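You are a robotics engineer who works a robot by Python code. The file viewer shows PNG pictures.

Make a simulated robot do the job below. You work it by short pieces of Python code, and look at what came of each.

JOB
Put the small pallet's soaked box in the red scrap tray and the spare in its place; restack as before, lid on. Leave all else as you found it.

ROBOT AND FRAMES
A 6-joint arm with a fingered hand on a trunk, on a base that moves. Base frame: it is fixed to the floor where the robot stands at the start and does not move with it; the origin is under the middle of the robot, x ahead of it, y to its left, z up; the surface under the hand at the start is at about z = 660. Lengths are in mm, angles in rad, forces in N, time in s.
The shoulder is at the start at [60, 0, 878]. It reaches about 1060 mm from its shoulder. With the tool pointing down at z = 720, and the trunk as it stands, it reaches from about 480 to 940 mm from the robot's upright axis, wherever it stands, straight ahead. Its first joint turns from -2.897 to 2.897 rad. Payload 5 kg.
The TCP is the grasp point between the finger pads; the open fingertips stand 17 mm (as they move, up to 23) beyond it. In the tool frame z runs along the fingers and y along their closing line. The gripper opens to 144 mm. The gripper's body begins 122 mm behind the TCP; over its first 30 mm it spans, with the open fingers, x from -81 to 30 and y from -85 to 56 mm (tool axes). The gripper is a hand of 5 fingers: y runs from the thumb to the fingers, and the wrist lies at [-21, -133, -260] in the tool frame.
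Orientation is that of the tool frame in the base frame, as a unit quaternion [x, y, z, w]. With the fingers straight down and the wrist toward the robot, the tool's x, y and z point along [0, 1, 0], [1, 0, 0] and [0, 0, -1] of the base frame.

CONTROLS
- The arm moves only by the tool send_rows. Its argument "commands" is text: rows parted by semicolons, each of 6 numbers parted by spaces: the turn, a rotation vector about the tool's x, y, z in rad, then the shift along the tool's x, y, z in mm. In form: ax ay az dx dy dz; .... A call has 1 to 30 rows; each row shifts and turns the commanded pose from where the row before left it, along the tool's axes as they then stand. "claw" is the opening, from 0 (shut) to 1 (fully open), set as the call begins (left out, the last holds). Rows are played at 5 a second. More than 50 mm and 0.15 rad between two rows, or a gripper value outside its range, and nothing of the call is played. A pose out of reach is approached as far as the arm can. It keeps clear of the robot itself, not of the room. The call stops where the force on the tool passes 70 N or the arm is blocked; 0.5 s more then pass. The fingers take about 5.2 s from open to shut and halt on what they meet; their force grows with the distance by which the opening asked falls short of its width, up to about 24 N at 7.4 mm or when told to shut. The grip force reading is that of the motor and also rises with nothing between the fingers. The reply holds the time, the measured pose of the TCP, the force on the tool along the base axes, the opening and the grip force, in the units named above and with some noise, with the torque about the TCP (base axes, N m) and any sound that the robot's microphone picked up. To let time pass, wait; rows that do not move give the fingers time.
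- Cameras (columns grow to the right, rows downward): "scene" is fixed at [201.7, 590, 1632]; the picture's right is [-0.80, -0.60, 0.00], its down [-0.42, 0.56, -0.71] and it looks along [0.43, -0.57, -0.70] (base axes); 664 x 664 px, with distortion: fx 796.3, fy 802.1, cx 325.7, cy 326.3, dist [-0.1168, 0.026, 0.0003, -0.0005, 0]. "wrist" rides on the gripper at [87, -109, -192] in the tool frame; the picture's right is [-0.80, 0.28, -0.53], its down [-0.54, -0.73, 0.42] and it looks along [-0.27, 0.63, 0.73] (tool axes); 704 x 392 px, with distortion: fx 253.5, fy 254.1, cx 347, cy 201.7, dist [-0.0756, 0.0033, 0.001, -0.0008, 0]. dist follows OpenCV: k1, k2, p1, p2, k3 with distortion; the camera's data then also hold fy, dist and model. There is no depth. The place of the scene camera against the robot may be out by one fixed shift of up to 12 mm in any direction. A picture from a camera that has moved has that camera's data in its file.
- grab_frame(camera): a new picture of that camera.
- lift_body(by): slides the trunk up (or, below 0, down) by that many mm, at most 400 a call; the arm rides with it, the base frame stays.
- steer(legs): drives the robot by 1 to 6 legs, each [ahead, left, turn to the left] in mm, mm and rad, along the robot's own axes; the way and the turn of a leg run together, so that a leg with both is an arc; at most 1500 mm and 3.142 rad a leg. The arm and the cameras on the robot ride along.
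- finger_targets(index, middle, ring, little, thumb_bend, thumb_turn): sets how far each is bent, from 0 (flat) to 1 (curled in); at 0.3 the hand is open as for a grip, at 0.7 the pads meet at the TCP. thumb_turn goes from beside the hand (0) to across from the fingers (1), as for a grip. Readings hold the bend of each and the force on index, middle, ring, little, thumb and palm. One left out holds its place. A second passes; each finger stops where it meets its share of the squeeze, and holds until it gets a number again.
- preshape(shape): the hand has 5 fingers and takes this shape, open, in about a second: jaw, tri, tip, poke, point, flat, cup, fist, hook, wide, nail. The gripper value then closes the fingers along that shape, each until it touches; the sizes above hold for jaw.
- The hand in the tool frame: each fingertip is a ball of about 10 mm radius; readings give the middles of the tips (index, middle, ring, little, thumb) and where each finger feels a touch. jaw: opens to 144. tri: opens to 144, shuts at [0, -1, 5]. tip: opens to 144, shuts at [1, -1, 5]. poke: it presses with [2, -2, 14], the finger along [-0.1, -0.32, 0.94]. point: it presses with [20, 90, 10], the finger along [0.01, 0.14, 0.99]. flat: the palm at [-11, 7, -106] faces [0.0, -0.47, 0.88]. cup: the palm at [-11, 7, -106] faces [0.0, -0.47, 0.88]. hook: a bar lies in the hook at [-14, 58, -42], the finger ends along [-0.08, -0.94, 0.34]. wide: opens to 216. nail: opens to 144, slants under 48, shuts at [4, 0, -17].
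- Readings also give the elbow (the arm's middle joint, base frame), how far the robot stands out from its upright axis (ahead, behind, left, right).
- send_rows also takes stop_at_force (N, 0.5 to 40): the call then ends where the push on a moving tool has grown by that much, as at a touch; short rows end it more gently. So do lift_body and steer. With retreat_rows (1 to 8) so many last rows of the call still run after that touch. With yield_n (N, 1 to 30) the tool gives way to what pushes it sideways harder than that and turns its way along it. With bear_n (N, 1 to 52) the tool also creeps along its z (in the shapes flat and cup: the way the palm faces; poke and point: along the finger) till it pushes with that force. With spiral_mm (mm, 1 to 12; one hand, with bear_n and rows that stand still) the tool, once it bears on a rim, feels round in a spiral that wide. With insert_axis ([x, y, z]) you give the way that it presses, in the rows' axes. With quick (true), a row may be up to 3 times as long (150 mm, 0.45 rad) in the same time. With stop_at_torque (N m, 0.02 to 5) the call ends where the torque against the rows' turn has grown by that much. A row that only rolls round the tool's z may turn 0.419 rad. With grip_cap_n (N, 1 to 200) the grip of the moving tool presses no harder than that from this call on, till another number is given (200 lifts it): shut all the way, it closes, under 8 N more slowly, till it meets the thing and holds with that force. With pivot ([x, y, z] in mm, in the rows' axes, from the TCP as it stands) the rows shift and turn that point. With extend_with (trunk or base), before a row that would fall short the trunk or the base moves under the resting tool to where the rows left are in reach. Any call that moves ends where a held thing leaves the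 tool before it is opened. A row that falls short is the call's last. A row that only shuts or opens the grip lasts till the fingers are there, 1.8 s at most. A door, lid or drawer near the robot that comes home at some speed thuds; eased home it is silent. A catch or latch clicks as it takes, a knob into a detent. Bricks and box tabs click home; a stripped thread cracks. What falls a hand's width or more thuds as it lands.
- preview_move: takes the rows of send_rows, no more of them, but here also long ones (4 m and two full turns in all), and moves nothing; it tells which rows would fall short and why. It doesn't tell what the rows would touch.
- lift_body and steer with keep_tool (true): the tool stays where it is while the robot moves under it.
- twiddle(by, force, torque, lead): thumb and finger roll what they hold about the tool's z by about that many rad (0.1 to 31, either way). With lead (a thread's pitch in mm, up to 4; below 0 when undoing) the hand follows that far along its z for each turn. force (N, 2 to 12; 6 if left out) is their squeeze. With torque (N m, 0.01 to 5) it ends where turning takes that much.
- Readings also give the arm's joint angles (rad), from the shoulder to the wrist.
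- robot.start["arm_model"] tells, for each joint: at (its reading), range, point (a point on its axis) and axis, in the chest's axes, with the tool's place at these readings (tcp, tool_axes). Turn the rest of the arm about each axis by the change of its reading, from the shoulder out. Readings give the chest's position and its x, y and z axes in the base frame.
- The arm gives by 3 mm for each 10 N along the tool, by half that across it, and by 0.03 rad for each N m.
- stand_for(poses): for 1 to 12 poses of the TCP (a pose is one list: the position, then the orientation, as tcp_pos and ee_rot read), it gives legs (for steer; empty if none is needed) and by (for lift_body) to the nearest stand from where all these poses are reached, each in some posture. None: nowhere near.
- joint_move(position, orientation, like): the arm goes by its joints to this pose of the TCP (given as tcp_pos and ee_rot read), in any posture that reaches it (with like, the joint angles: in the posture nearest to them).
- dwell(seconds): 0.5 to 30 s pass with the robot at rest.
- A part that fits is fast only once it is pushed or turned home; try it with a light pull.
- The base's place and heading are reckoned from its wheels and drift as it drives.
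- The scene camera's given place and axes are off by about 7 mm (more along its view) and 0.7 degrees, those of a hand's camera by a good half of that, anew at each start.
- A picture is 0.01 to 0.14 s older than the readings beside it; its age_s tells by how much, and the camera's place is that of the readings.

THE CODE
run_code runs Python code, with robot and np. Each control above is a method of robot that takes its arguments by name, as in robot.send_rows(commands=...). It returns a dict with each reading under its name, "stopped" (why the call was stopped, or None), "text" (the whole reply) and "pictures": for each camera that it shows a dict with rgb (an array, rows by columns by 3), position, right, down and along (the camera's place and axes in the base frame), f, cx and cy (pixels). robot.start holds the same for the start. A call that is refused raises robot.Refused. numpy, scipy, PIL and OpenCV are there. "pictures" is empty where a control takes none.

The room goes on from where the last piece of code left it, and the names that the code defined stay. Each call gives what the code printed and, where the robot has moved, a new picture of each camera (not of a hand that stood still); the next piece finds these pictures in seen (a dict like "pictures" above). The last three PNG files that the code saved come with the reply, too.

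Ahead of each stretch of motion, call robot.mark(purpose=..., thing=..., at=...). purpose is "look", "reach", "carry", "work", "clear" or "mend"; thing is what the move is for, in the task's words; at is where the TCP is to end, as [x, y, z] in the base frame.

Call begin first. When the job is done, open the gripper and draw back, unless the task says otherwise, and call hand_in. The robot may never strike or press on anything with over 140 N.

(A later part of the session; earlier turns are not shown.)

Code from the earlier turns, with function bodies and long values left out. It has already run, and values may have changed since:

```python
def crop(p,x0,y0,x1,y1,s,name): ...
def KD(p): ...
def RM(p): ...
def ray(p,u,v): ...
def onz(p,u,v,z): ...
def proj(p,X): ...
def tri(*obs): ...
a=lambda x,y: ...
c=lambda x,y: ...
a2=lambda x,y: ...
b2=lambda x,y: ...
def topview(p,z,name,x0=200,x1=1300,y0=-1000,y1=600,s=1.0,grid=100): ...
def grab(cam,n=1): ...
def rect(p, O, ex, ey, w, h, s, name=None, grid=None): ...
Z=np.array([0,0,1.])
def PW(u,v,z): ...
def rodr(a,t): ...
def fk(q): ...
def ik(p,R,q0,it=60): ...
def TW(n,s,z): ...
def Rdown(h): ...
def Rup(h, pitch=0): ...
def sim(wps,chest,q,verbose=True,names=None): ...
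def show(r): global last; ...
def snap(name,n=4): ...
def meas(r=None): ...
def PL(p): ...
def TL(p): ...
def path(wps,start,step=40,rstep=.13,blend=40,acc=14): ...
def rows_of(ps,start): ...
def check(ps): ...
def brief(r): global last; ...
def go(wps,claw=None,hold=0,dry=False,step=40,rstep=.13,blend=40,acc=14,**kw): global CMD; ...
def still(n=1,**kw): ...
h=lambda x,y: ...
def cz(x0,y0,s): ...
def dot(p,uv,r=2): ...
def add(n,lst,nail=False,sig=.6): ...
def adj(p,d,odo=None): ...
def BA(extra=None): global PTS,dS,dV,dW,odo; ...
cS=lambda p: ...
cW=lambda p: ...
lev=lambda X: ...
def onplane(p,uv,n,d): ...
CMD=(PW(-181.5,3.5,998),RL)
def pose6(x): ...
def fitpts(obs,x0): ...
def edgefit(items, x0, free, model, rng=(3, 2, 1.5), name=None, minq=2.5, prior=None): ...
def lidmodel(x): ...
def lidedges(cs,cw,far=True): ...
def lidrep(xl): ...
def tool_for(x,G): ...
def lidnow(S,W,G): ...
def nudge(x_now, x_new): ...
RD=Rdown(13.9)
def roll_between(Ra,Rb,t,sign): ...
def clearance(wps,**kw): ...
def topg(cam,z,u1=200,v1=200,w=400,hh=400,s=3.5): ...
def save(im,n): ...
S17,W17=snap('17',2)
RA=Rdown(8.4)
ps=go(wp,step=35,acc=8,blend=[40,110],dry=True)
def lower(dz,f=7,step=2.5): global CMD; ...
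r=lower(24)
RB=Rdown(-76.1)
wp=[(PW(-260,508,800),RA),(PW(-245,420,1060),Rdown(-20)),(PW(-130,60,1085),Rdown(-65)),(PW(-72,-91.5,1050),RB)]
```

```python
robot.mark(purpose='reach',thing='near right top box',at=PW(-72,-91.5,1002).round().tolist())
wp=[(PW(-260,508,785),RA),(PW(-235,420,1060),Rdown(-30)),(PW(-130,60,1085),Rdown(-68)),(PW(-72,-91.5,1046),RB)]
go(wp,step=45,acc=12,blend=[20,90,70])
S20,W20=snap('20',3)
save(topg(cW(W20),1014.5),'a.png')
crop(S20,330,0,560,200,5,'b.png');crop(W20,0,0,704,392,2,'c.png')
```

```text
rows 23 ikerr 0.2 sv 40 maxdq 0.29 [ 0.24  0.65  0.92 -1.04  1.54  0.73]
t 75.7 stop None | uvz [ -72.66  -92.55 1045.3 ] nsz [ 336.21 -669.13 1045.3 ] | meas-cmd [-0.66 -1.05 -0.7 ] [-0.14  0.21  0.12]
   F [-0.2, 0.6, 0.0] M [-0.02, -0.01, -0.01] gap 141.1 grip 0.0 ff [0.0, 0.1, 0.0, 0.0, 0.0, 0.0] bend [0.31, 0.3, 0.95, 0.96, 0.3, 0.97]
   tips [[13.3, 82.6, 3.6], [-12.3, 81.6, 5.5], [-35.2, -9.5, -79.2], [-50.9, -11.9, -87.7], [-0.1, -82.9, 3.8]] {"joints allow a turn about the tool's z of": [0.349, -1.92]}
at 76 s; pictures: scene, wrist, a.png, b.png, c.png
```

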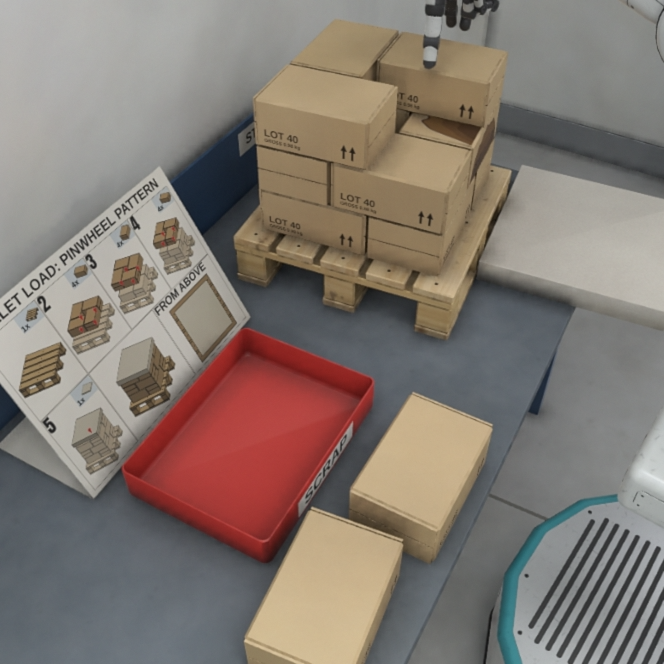

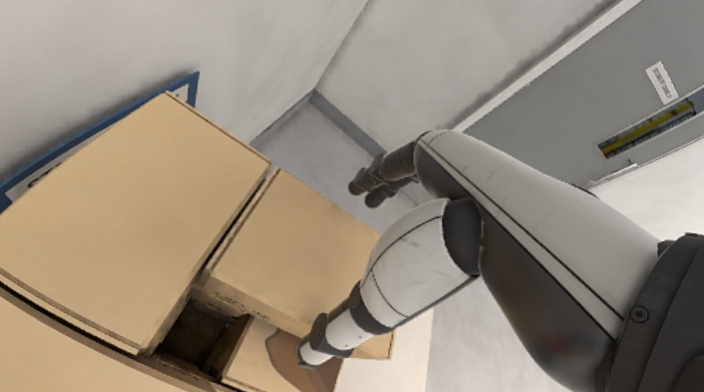

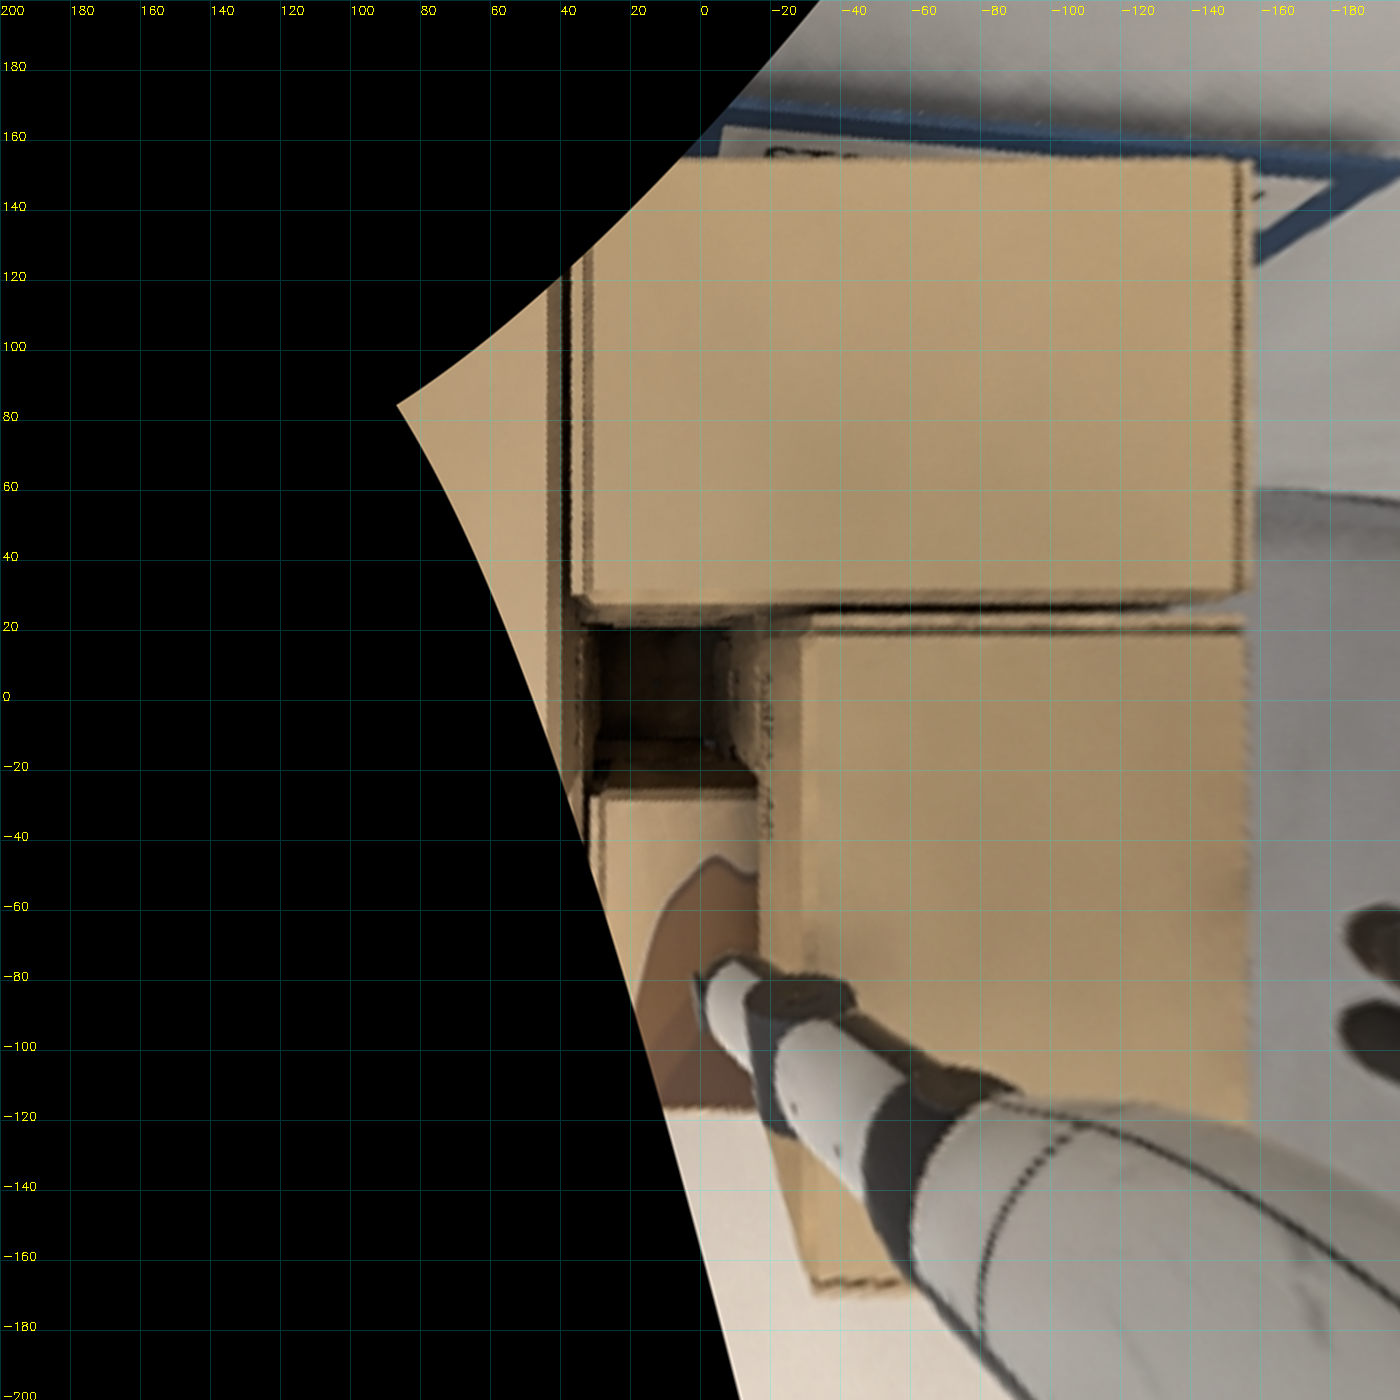

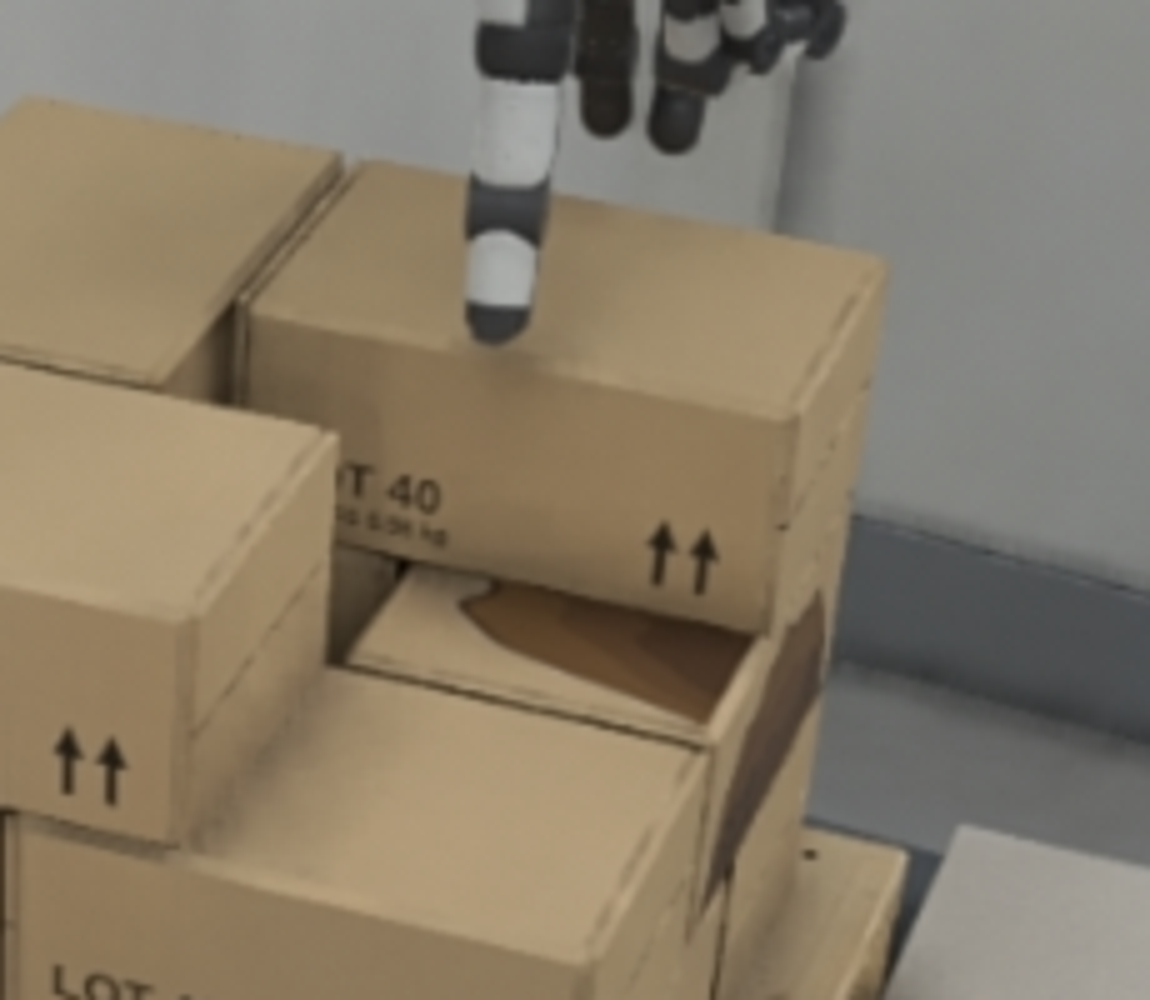

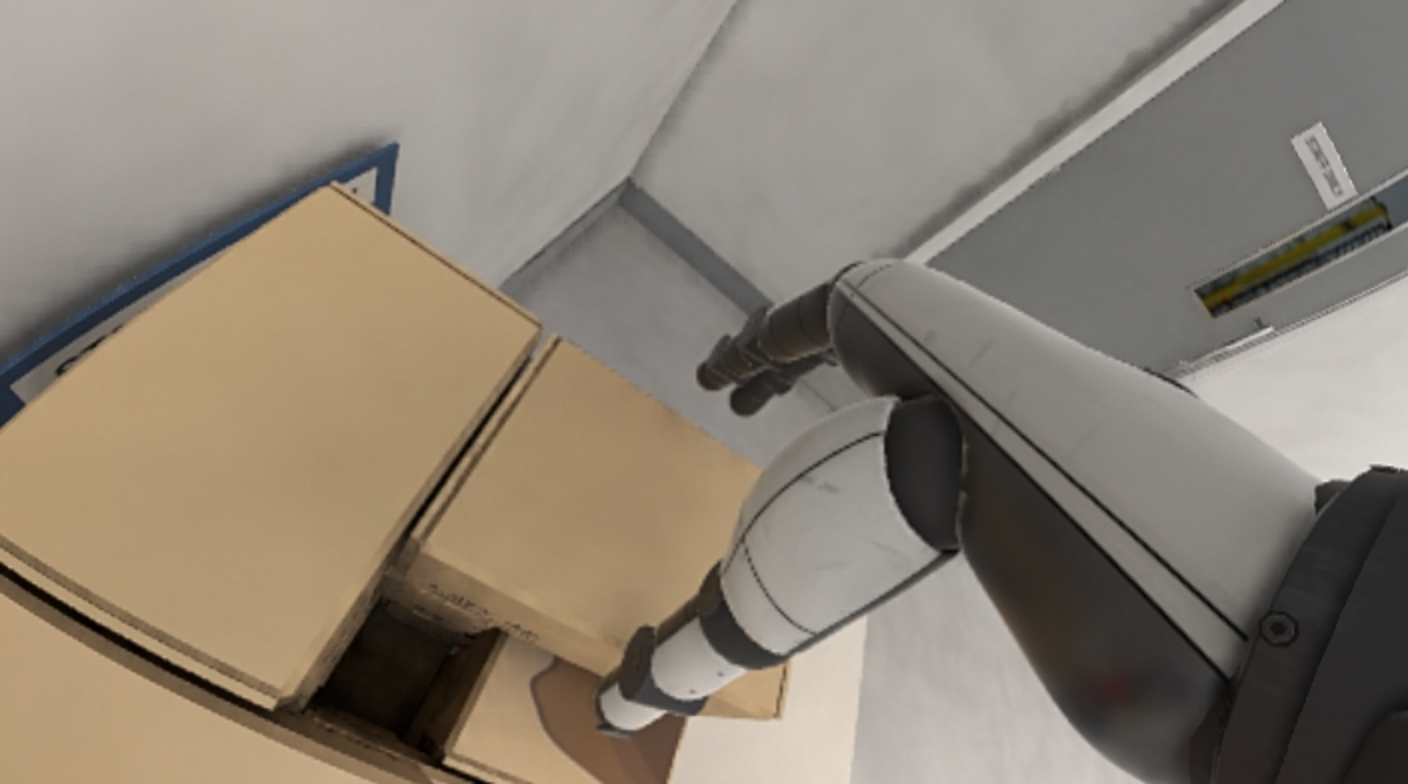

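```python
go([(PW(-72,-90.7,1003.2),RB)],step=14,acc=6)
assert max(last['finger forces'])<3 and not last['stopped']
still(3,claw=0)
BHOME=CMD;BHOMEM=meas()
S21,W21=snap('21',3)
robot.mark(purpose='carry',thing='near right top box',at=PW(-275,292,734).round().tolist())
go([(PW(-78,-90.7,1019),RB)],step=5,acc=3,hold=2)
S22,W22=snap('22',2)
wp=[(PW(-190,-75,1030),RB),(PW(-285,280,1025),RB),(PW(-277,292,746),RB)]
ps=go(wp,step=35,acc=8,blend=[50,80],dry=True)
print(np.array([PL(p) for p,R in ps]).round())
print(PL(onz(cS(S20),413,393,745)),PL(onz(cS(S20),492,425,745)))
```

```text
rows 6 ikerr 0.2 sv 65 maxdq 0.03 [ 0.24  0.63  1.05 -1.02  1.42  0.84]
t 77.4 stop None | uvz [ -74.    -91.71 1002.9 ] nsz [ 334.8  -668.41 1002.9 ] | meas-cmd [-2.   -1.01 -0.3 ] [-0.26  0.2   0.12]
   F [1.2, -1.5, 1.8] M [-0.06, -0.06, -0.02] gap 141.5 grip 0.2 ff [2.0, 0.0, 0.1, 0.1, 0.0, 0.1] bend [0.31, 0.3, 0.95, 0.96, 0.3, 0.97]
   tips [[13.3, 82.6, 3.6], [-12.3, 81.6, 5.5], [-35.2, -9.5, -79.2], [-50.9, -11.9, -87.7], [-0.1, -82.9, 3.8]] {'touch': [[13.0, 68.8, -11.9], None, None, None, None], "joints allow a turn about the tool's z of": [0.524, -2.094]}
t 79.2 stop None | uvz [ -73.92  -91.83 1003.4 ] nsz [ 334.88 -668.53 1003.4 ] | meas-cmd [-1.92 -1.13  0.2 ] [-0.58  0.04  0.24]
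   F [-0.4, -0.6, 2.1] M [-0.29, -0.17, 0.0] gap 127.1 grip 23.4 ff [14.6, 11.7, 0.0, 0.0, 25.2, 0.0] bend [0.31, 0.35, 1.0, 1.0, 0.39, 0.98]
   tips [[11.9, 79.4, 5.5], [-11.8, 72.8, 5.8], [-34.5, -8.5, -90.4], [-52.0, -9.1, -97.8], [0.9, -70.0, 4.6]] {'mean force': [0.39, -1.44, 2.29], 'touch': [[13.1, 65.4, -11.2], [-12.6, 66.4, 5.8], None, None, [1.4, -60.5, -4.7]], "joints allow a turn about the tool's z of": [0.524, -2.094]}
rows 7 ikerr 0.1 sv 72 maxdq 0.02 [ 0.24  0.61  1.05 -1.02  1.45  0.81]
t 80.8 stop None | uvz [ -78.8   -91.55 1017.2 ] nsz [ 330.   -668.72 1017.2 ] | meas-cmd [-0.8  -0.85 -1.8 ] [ 0.07  0.36 -0.23]
   F [-1.1, -0.2, -9.9] M [-0.02, -0.02, 0.0] gap 127.0 grip 23.4 ff [13.0, 11.7, 0.1, 0.1, 25.7, 0.1] bend [0.31, 0.35, 1.0, 1.0, 0.39, 0.98]
   tips [[12.3, 77.6, 5.6], [-11.8, 72.8, 5.8], [-35.5, -6.9, -93.0], [-53.3, -7.0, -100.5], [0.9, -70.0, 4.6]] {'mean force': [-0.43, -0.1, -9.4], 'touch': [[12.9, 66.5, -10.5], [-11.9, 64.7, 6.3], None, None, [0.0, -61.8, -3.7]], "joints allow a turn about the tool's z of": [0.524, -2.094]}
rows 26 ikerr 0.2 sv 74 maxdq 0.12 [-0.46  0.28  2.31 -1.12  1.07  2.16]
every row is in reach
fingertips at the last pose, as now bent (base frame): [[552.0, -305.0, 740.0], [527.0, -306.0, 740.0], [485.0, -234.0, 839.0], [469.0, -238.0, 846.0], [506.0, -164.0, 741.0]]
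[[ -83.  -90. 1020.]
 [ -97.  -88. 1021.]
 [-118.  -85. 1023.]
 [-146.  -81. 1026.]
 [-175.  -70. 1028.]
 [-194.  -48. 1029.]
 [-205.  -18. 1029.]
 [-214.   16. 1029.]
 [-223.   49. 1028.]
 [-232.   82. 1028.]
 [-241.  116. 1027.]
 [-250.  149. 1027.]
 [-259.  183. 1026.]
 [-268.  215. 1025.]
 [-275.  243. 1018.]
 [-280.  263. 1004.]
 [-282.  276.  982.]
 [-283.  283.  953.]
 [-282.  285.  919.]
 [-281.  286.  884.]
 [-280.  288.  850.]
 [-279.  289.  815.]
 [-278.  290.  786.]
 [-278.  291.  765.]
 [-277.  292.  752.]
 [-277.  292.  746.]]
[-210.73  406.32  745.  ] [-332.23  418.4   745.  ]
at 81 s; pictures: scene, wrist
```

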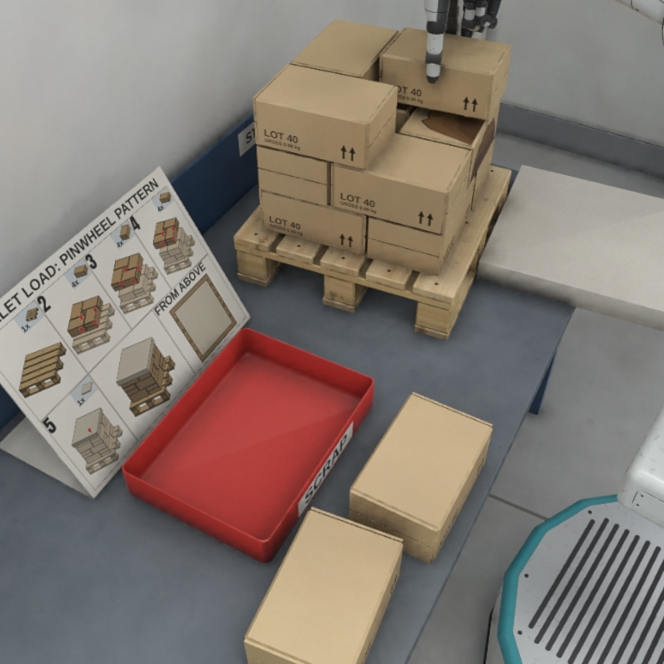

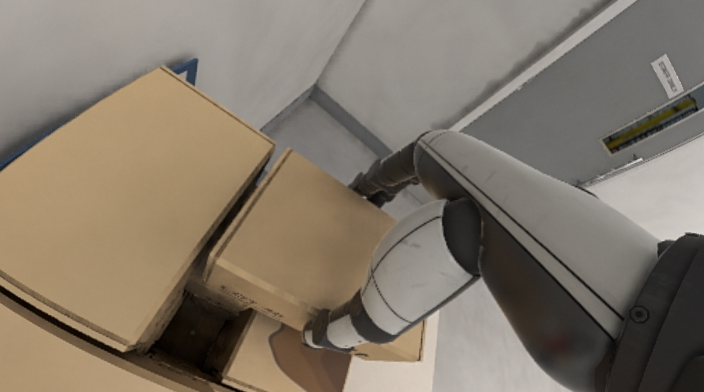

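```python
go(wp,step=35,acc=8,blend=[50,80])
assert not last['stopped']
r=lower(22)
if r['stopped']:
    robot.mark(purpose='clear',thing='near right top box',at=(CMD[0]+60*Z).round().tolist())
    still(2,claw=1)
BCMD=CMD;BMEAS=meas()
S23,W23=snap('23',4)
crop(S23,330,20,560,250,6,'b.png');save(topg(cS(S23),930,u1=100,hh=340),'a.png')
```

```text
rows 26 ikerr 0.2 sv 74 maxdq 0.12 [-0.46  0.28  2.31 -1.12  1.07  2.16]
t 86.8 stop None | uvz [-279.59  292.63  744.7 ] nsz [  93.32 -305.54  744.7 ] | meas-cmd [-2.59  0.63 -1.3 ] [-0.04  0.34 -0.23]
   F [0.0, 0.4, -10.4] M [0.03, 0.01, -0.01] gap 126.7 grip 24.2 ff [10.1, 12.7, 0.0, 0.1, 23.5, 0.0] bend [0.31, 0.35, 1.0, 1.0, 0.39, 0.98]
   tips [[11.7, 79.5, 5.5], [-12.8, 72.5, 6.8], [-35.5, -6.9, -93.0], [-53.3, -7.0, -100.5], [0.3, -68.9, 4.5]] {'touch': [[13.3, 65.4, -8.8], [-13.0, 65.6, 5.4], None, None, [-0.5, -61.3, -1.1]], "joints allow a turn about the tool's z of": [2.269, -0.698]}
rows 10 ikerr 0.0 sv 111 maxdq 0.01 [-0.46  0.34  2.31 -1.14  1.02  2.22]
t 88.8 stop stopped in row 7: the force on the tool changed by as much as was asked; the commanded pose now lies on the row's line, as far along as the tool got | uvz [-278.4   293.68  735.8 ] nsz [  94.4  -304.39  735.8 ] | meas-cmd [-1.4   1.68 11.8 ] [-0.24  0.09 -0.01]
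   F [-0.7, 1.2, -7.0] M [-0.1, -0.12, -0.01] gap 127.0 grip 24.2 ff [9.5, 12.7, 0.0, 0.0, 22.4, 0.0] bend [0.31, 0.35, 1.0, 1.0, 0.39, 0.98]
   tips [[11.7, 79.5, 5.5], [-11.8, 73.3, 6.0], [-35.5, -6.9, -93.0], [-53.3, -7.0, -100.5], [1.1, -68.2, 5.1]] {'touch': [[12.4, 66.3, -10.3], [-12.5, 66.2, 6.1], None, None, [1.1, -61.0, -0.9]], "joints allow a turn about the tool's z of": [2.269, -0.698], 'stopped in row 7': "the force on the tool changed by as much as was asked; the commanded pose now lies on the row's line, as far along as the tool got"}
t 91.8 stop None | uvz [-277.65  292.98  735.2 ] nsz [  95.22 -305.02  735.2 ] | meas-cmd [-0.65  0.98 -0.6 ] [-0.03  0.23 -0.12]
   F [-0.9, -0.5, 0.5] M [-0.01, 0.0, 0.01] gap 135.7 grip 0.1 ff [0.1, 0.0, 0.0, 0.0, 0.0, 0.0] bend [0.3, 0.3, 0.95, 0.96, 0.34, 0.97]
   tips [[13.3, 81.4, 3.4], [-11.7, 82.0, 6.3], [-36.1, -11.1, -79.0], [-50.8, -11.0, -88.1], [0.4, -82.9, 2.7]] {'mean force': [-0.11, 0.14, -0.52], "joints allow a turn about the tool's z of": [2.269, -0.698]}
at 94 s; pictures: scene, wrist, b.png, a.png
```

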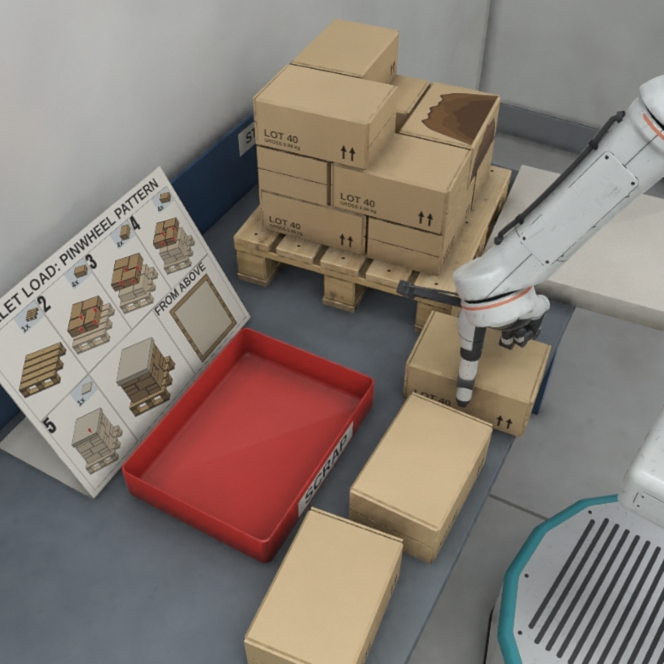

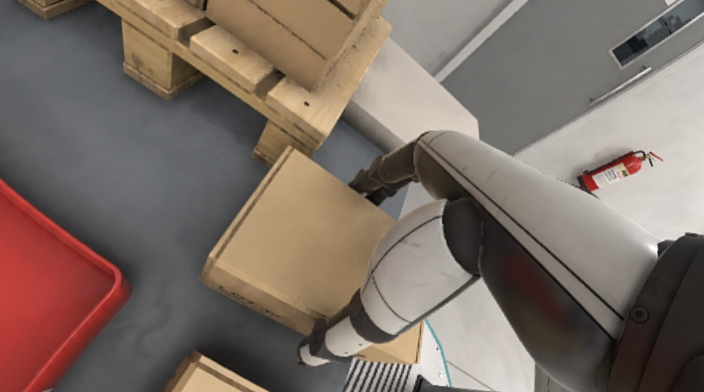

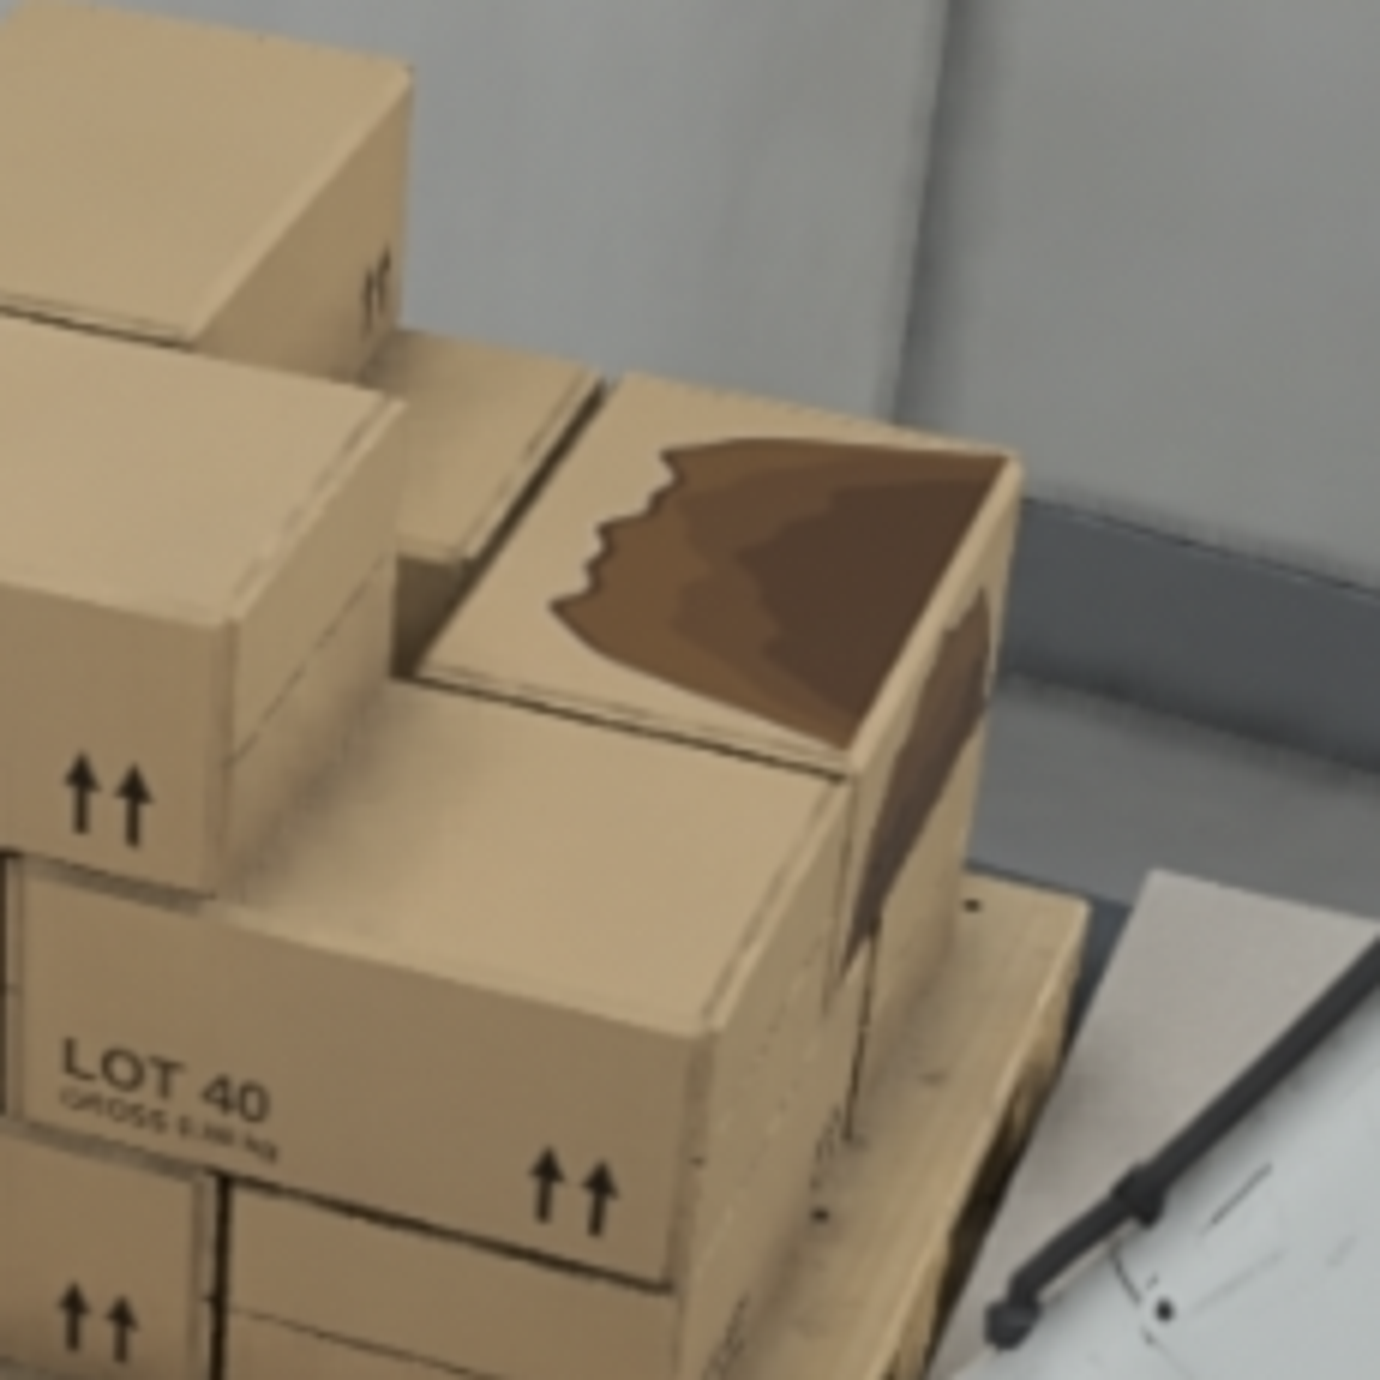

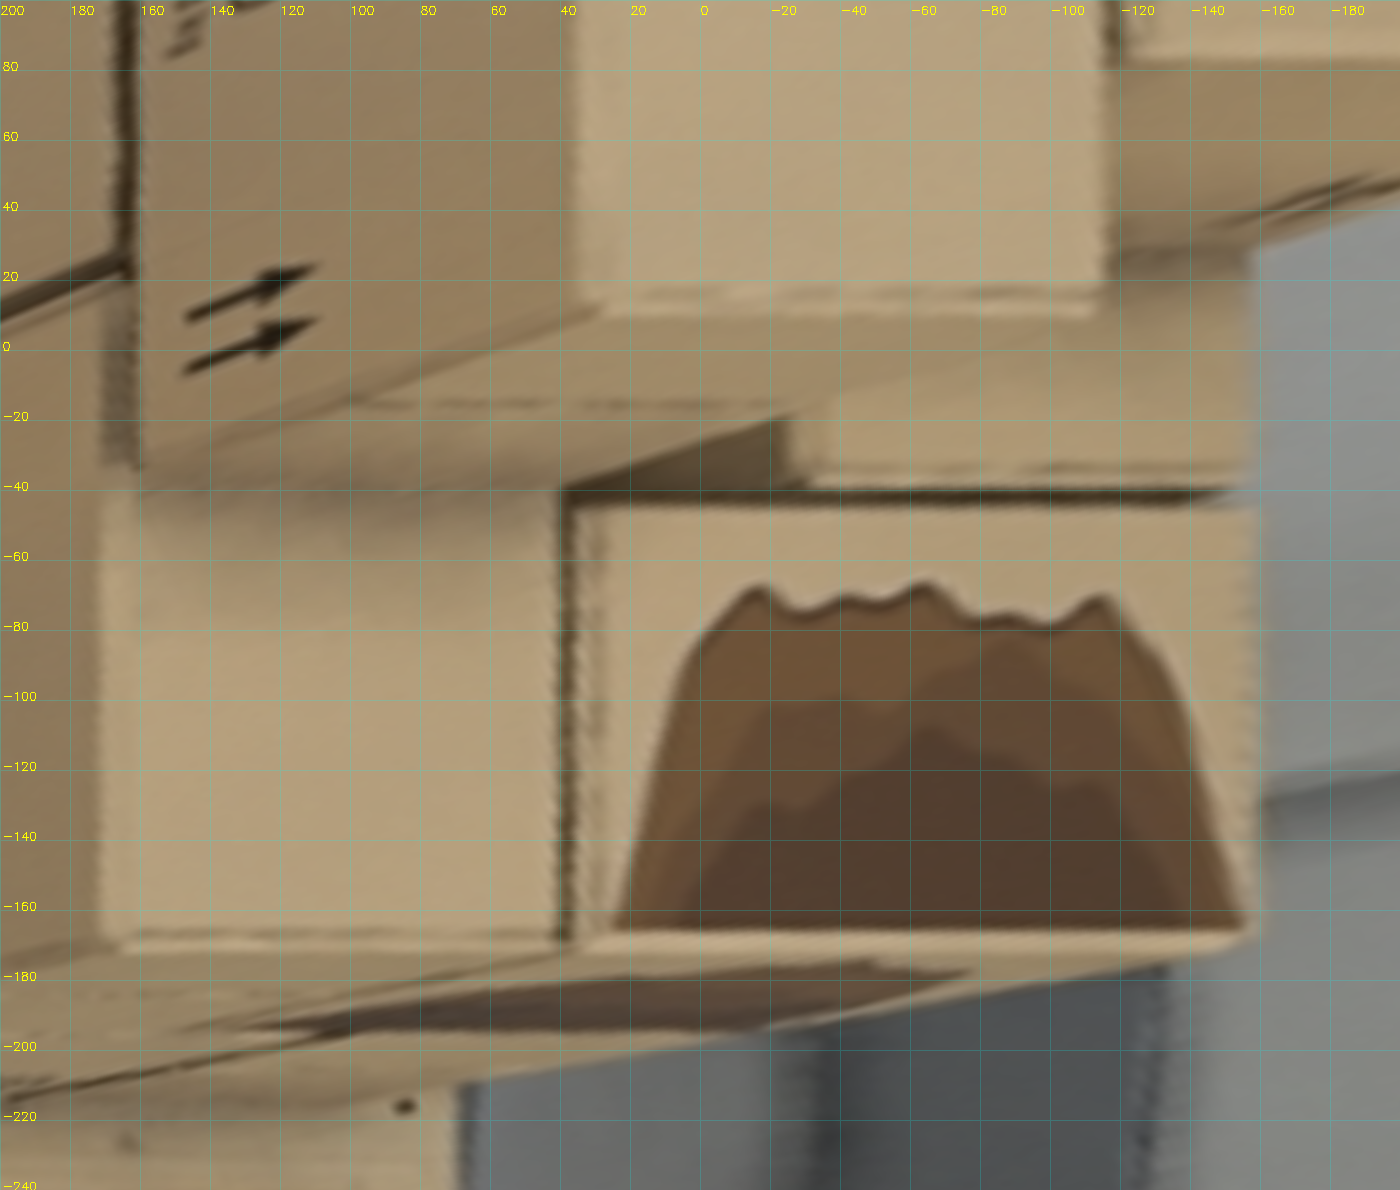

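```python
OB={'L2':([-173,-159,660],[155,172,931]),'D':([-41,39,930],[155,172,1016]),'C':([24,-158,930],[155,40,1016]),'pallet':([-208,-200,660],[190,208,762])}
robot.mark(purpose='reach',thing='soaked box',at=PW(-105.5,3,918).round().tolist())
wp=[(PW(-277,292,785),RB),(PW(-265,190,1000),Rdown(-42)),(PW(-165,10,1000),Rdown(8)),(PW(-105.5,3,960),RD)]
clearance(wp,step=45,blend=[20,80,40])
go(wp,step=45,acc=12,blend=[20,80,40])
S24,W24=snap('24',3)
save(topg(cW(W24),930,u1=100,hh=340),'a.png')
crop(S24,330,20,560,250,5,'b.png')
```

```text
L2 [89 86 71 58 47 38 42 50 53 52 52 52 52 48 30]
D [238 225 210 195 181 169 156 140 120 100  81  64  48  34  15]
C [353 342 319 295 273 256 238 217 194 170 148 128 109  87  54]
pallet [ 46  49  66  97 133 170 198 215 221 221 221 221 221 217 199]
rows 19 ikerr 0.2 sv 69 maxdq 0.34 [ 0.46  0.37  1.55  0.33  0.92 -1.26]
t 99.5 stop None | uvz [-105.51    1.59  957.7 ] nsz [ 294.49 -578.56  957.7 ] | meas-cmd [-0.01 -1.41 -2.3 ] [0.12 0.34 0.07]
   F [-0.6, 0.1, 0.3] M [-0.01, 0.01, 0.01] gap 135.7 grip 0.0 ff [0.0, 0.0, 0.1, 0.0, 0.0, 0.0] bend [0.3, 0.3, 0.95, 0.96, 0.34, 0.97]
   tips [[13.3, 81.4, 3.4], [-11.7, 82.0, 6.3], [-36.1, -11.1, -79.0], [-50.8, -11.0, -88.1], [0.4, -82.9, 2.7]] {"joints allow a turn about the tool's z of": [2.618, -1.222]}
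at 101 s; pictures: scene, wrist, a.png, b.png
```

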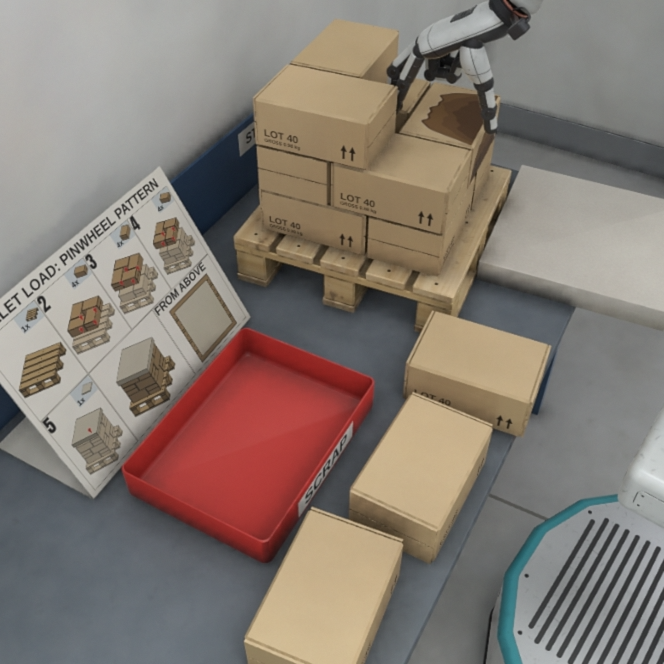

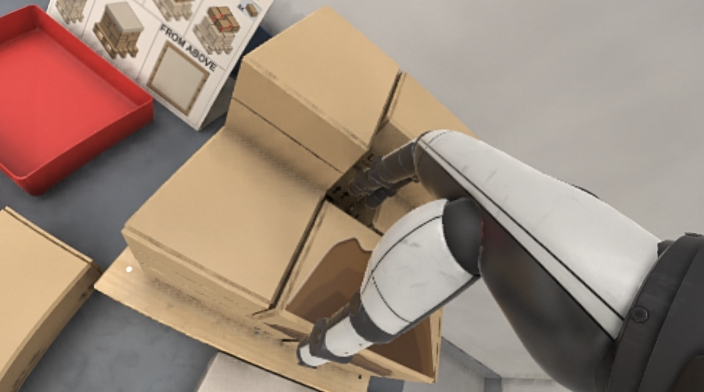

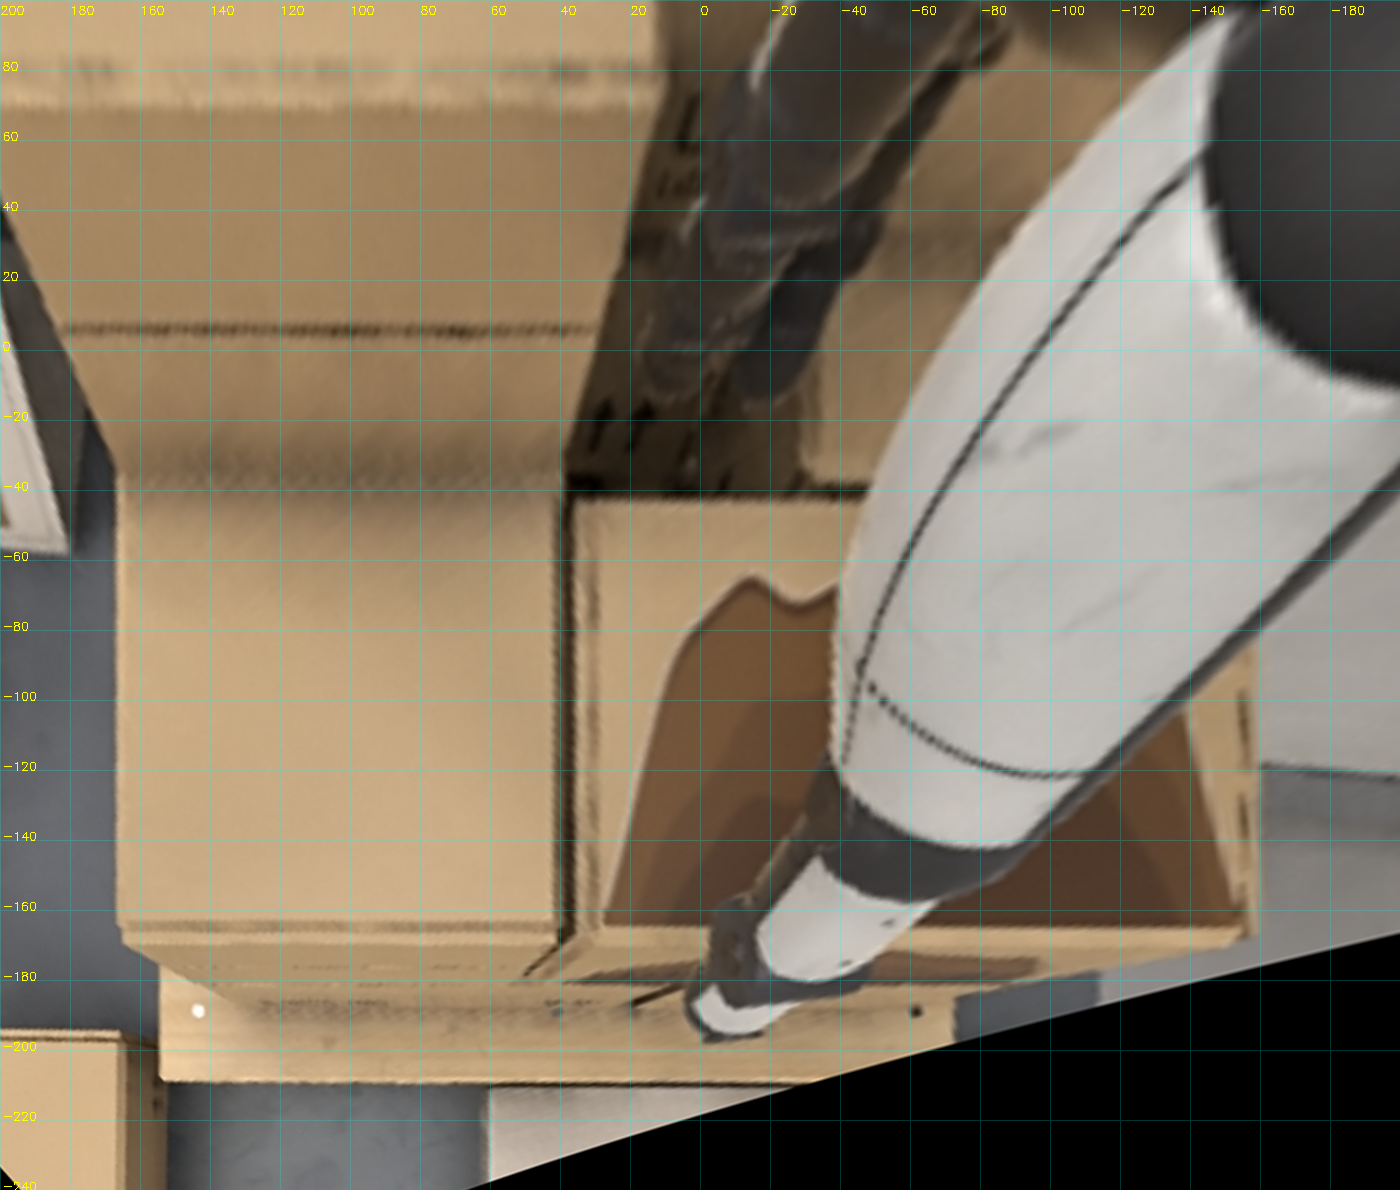

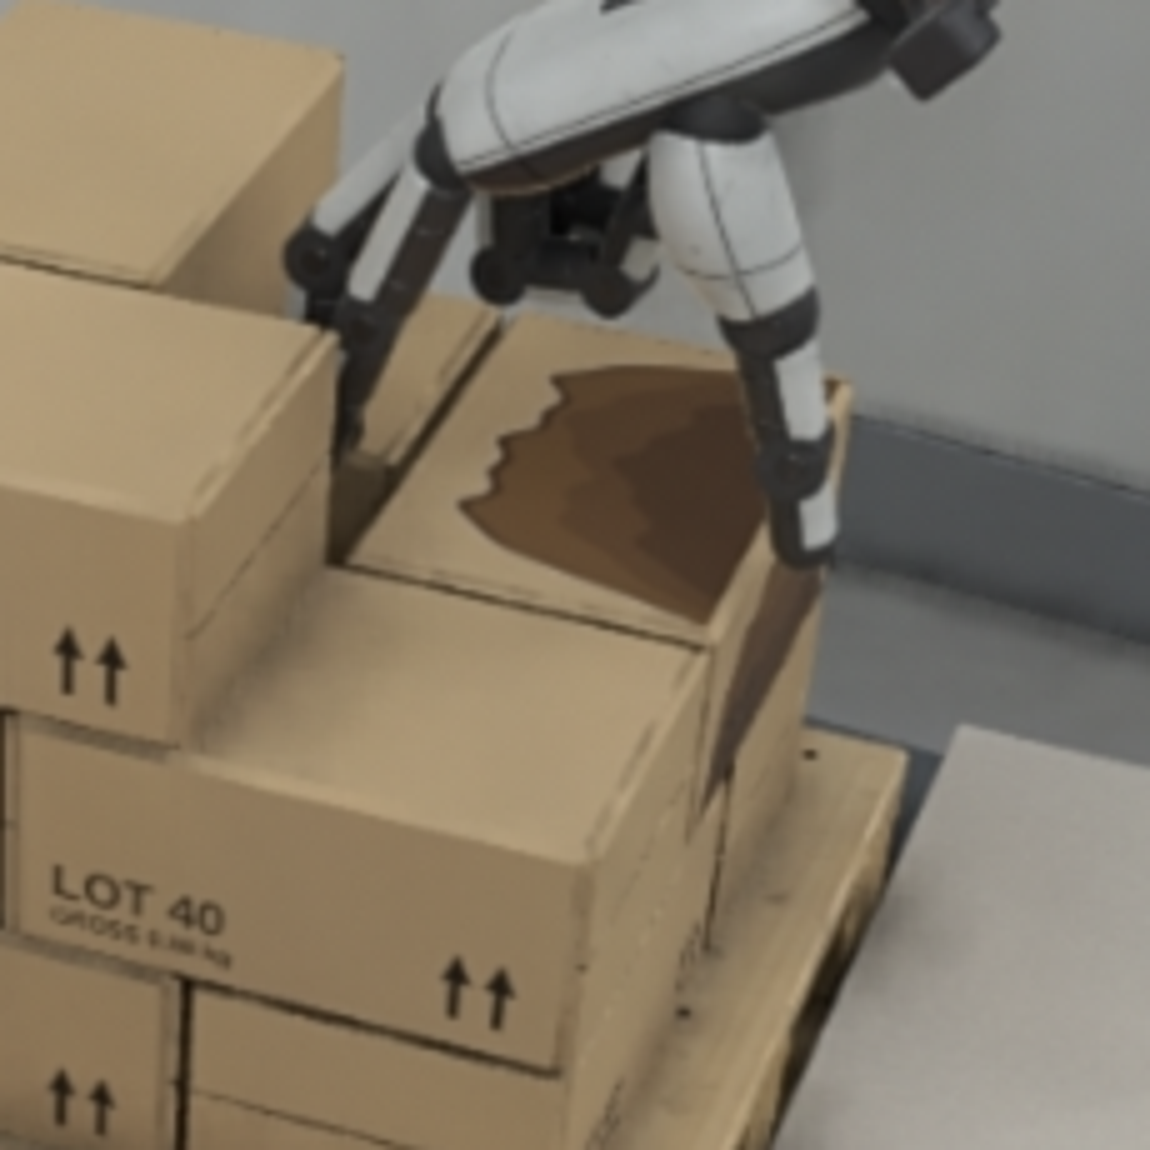

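```python
def sync():
    global CMD
    ps=[robot.grab_frame(camera='wrist') for i in range(4)]
    ps=[q['tcp_pos'] for q in ps if 'tcp_pos' in q] or [last['tcp_pos']]
    CMD=(np.mean(ps,0),CMD[1]);print('sync',PL(CMD[0]),len(ps))
sync()
go([(PW(-105.3,2.5,919.5),RD)],step=13,acc=6)
assert max(last['finger forces'])<3 and not last['stopped']
still(3,claw=0)
SHOME=meas()
S25,W25=snap('25',3)
robot.mark(purpose='work',thing='soaked box',at=PW(-142,0,920).round().tolist())
go([(PW(-142,0,920.2),RD)],step=7,acc=3,hold=1)
S26,W26=snap('26',2)
save(topg(cW(W26),930,u1=100,hh=340),'a.png')
crop(S26,330,20,560,250,5,'b.png')
```

```text
sync [-105.51    1.59  957.7 ] 1
rows 5 ikerr 0.1 sv 90 maxdq 0.03 [ 0.45  0.4   1.6   0.41  0.83 -1.3 ]
t 105.7 stop None | uvz [-105.34    2.27  919.7 ] nsz [ 294.6  -577.87  919.7 ] | meas-cmd [-0.04 -0.23  0.2 ] [0.1  0.5  0.07]
   F [-0.4, -0.4, 0.0] M [0.02, 0.02, -0.02] gap 135.7 grip 0.1 ff [0.0, 0.0, 0.1, 0.0, 0.0, 0.1] bend [0.3, 0.3, 0.95, 0.96, 0.34, 0.97]
   tips [[13.3, 81.4, 3.4], [-11.7, 82.0, 6.3], [-36.1, -11.1, -79.0], [-50.8, -11.0, -88.1], [0.4, -82.9, 2.7]] {"joints allow a turn about the tool's z of": [0.349, -1.396]}
t 107.8 stop None | uvz [-105.22    4.41  920.5 ] nsz [ 294.51 -575.73  920.5 ] | meas-cmd [0.08 1.91 1.  ] [0.12 0.34 0.16]
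   F [-2.5, 0.6, 0.7] M [-0.01, -0.04, 0.0] gap 123.3 grip 23.9 ff [11.3, 11.0, 0.0, 0.0, 24.4, 0.0] bend [0.36, 0.36, 1.0, 1.0, 0.36, 0.98]
   tips [[12.4, 70.6, 6.2], [-11.8, 70.4, 4.2], [-34.1, -8.9, -90.2], [-51.6, -8.8, -97.7], [1.2, -71.8, 3.6]] {'mean force': [-1.54, 0.42, -0.24], 'touch': [[13.7, 62.3, -1.0], [-11.6, 62.5, 5.9], None, None, [0.5, -63.7, -5.1]], "joints allow a turn about the tool's z of": [0.349, -1.396]}
rows 9 ikerr 0.0 sv 90 maxdq 0.02 [ 0.5   0.34  1.7   0.45  0.83 -1.38]
t 109.8 stop None | uvz [-141.82    1.82  921.4 ] nsz [ 258.33 -581.81  921.4 ] | meas-cmd [0.18 1.82 1.2 ] [-0.02  0.16  0.39]
   F [3.7, 0.7, 0.7] M [-0.01, -0.04, 0.31] gap 123.5 grip 23.6 ff [13.5, 12.9, 0.0, 0.0, 22.4, 0.0] bend [0.36, 0.36, 1.0, 1.0, 0.36, 0.98]
   tips [[11.8, 71.1, 6.1], [-12.6, 71.5, 5.6], [-36.1, -6.0, -92.6], [-53.3, -7.8, -99.0], [-0.4, -70.6, 5.1]] {'touch': [[13.1, 63.7, -0.5], [-11.8, 64.7, 6.2], None, None, [0.9, -63.5, -3.8]], "joints allow a turn about the tool's z of": [0.349, -1.396]}
at 110 s; pictures: scene, wrist, a.png, b.png
```

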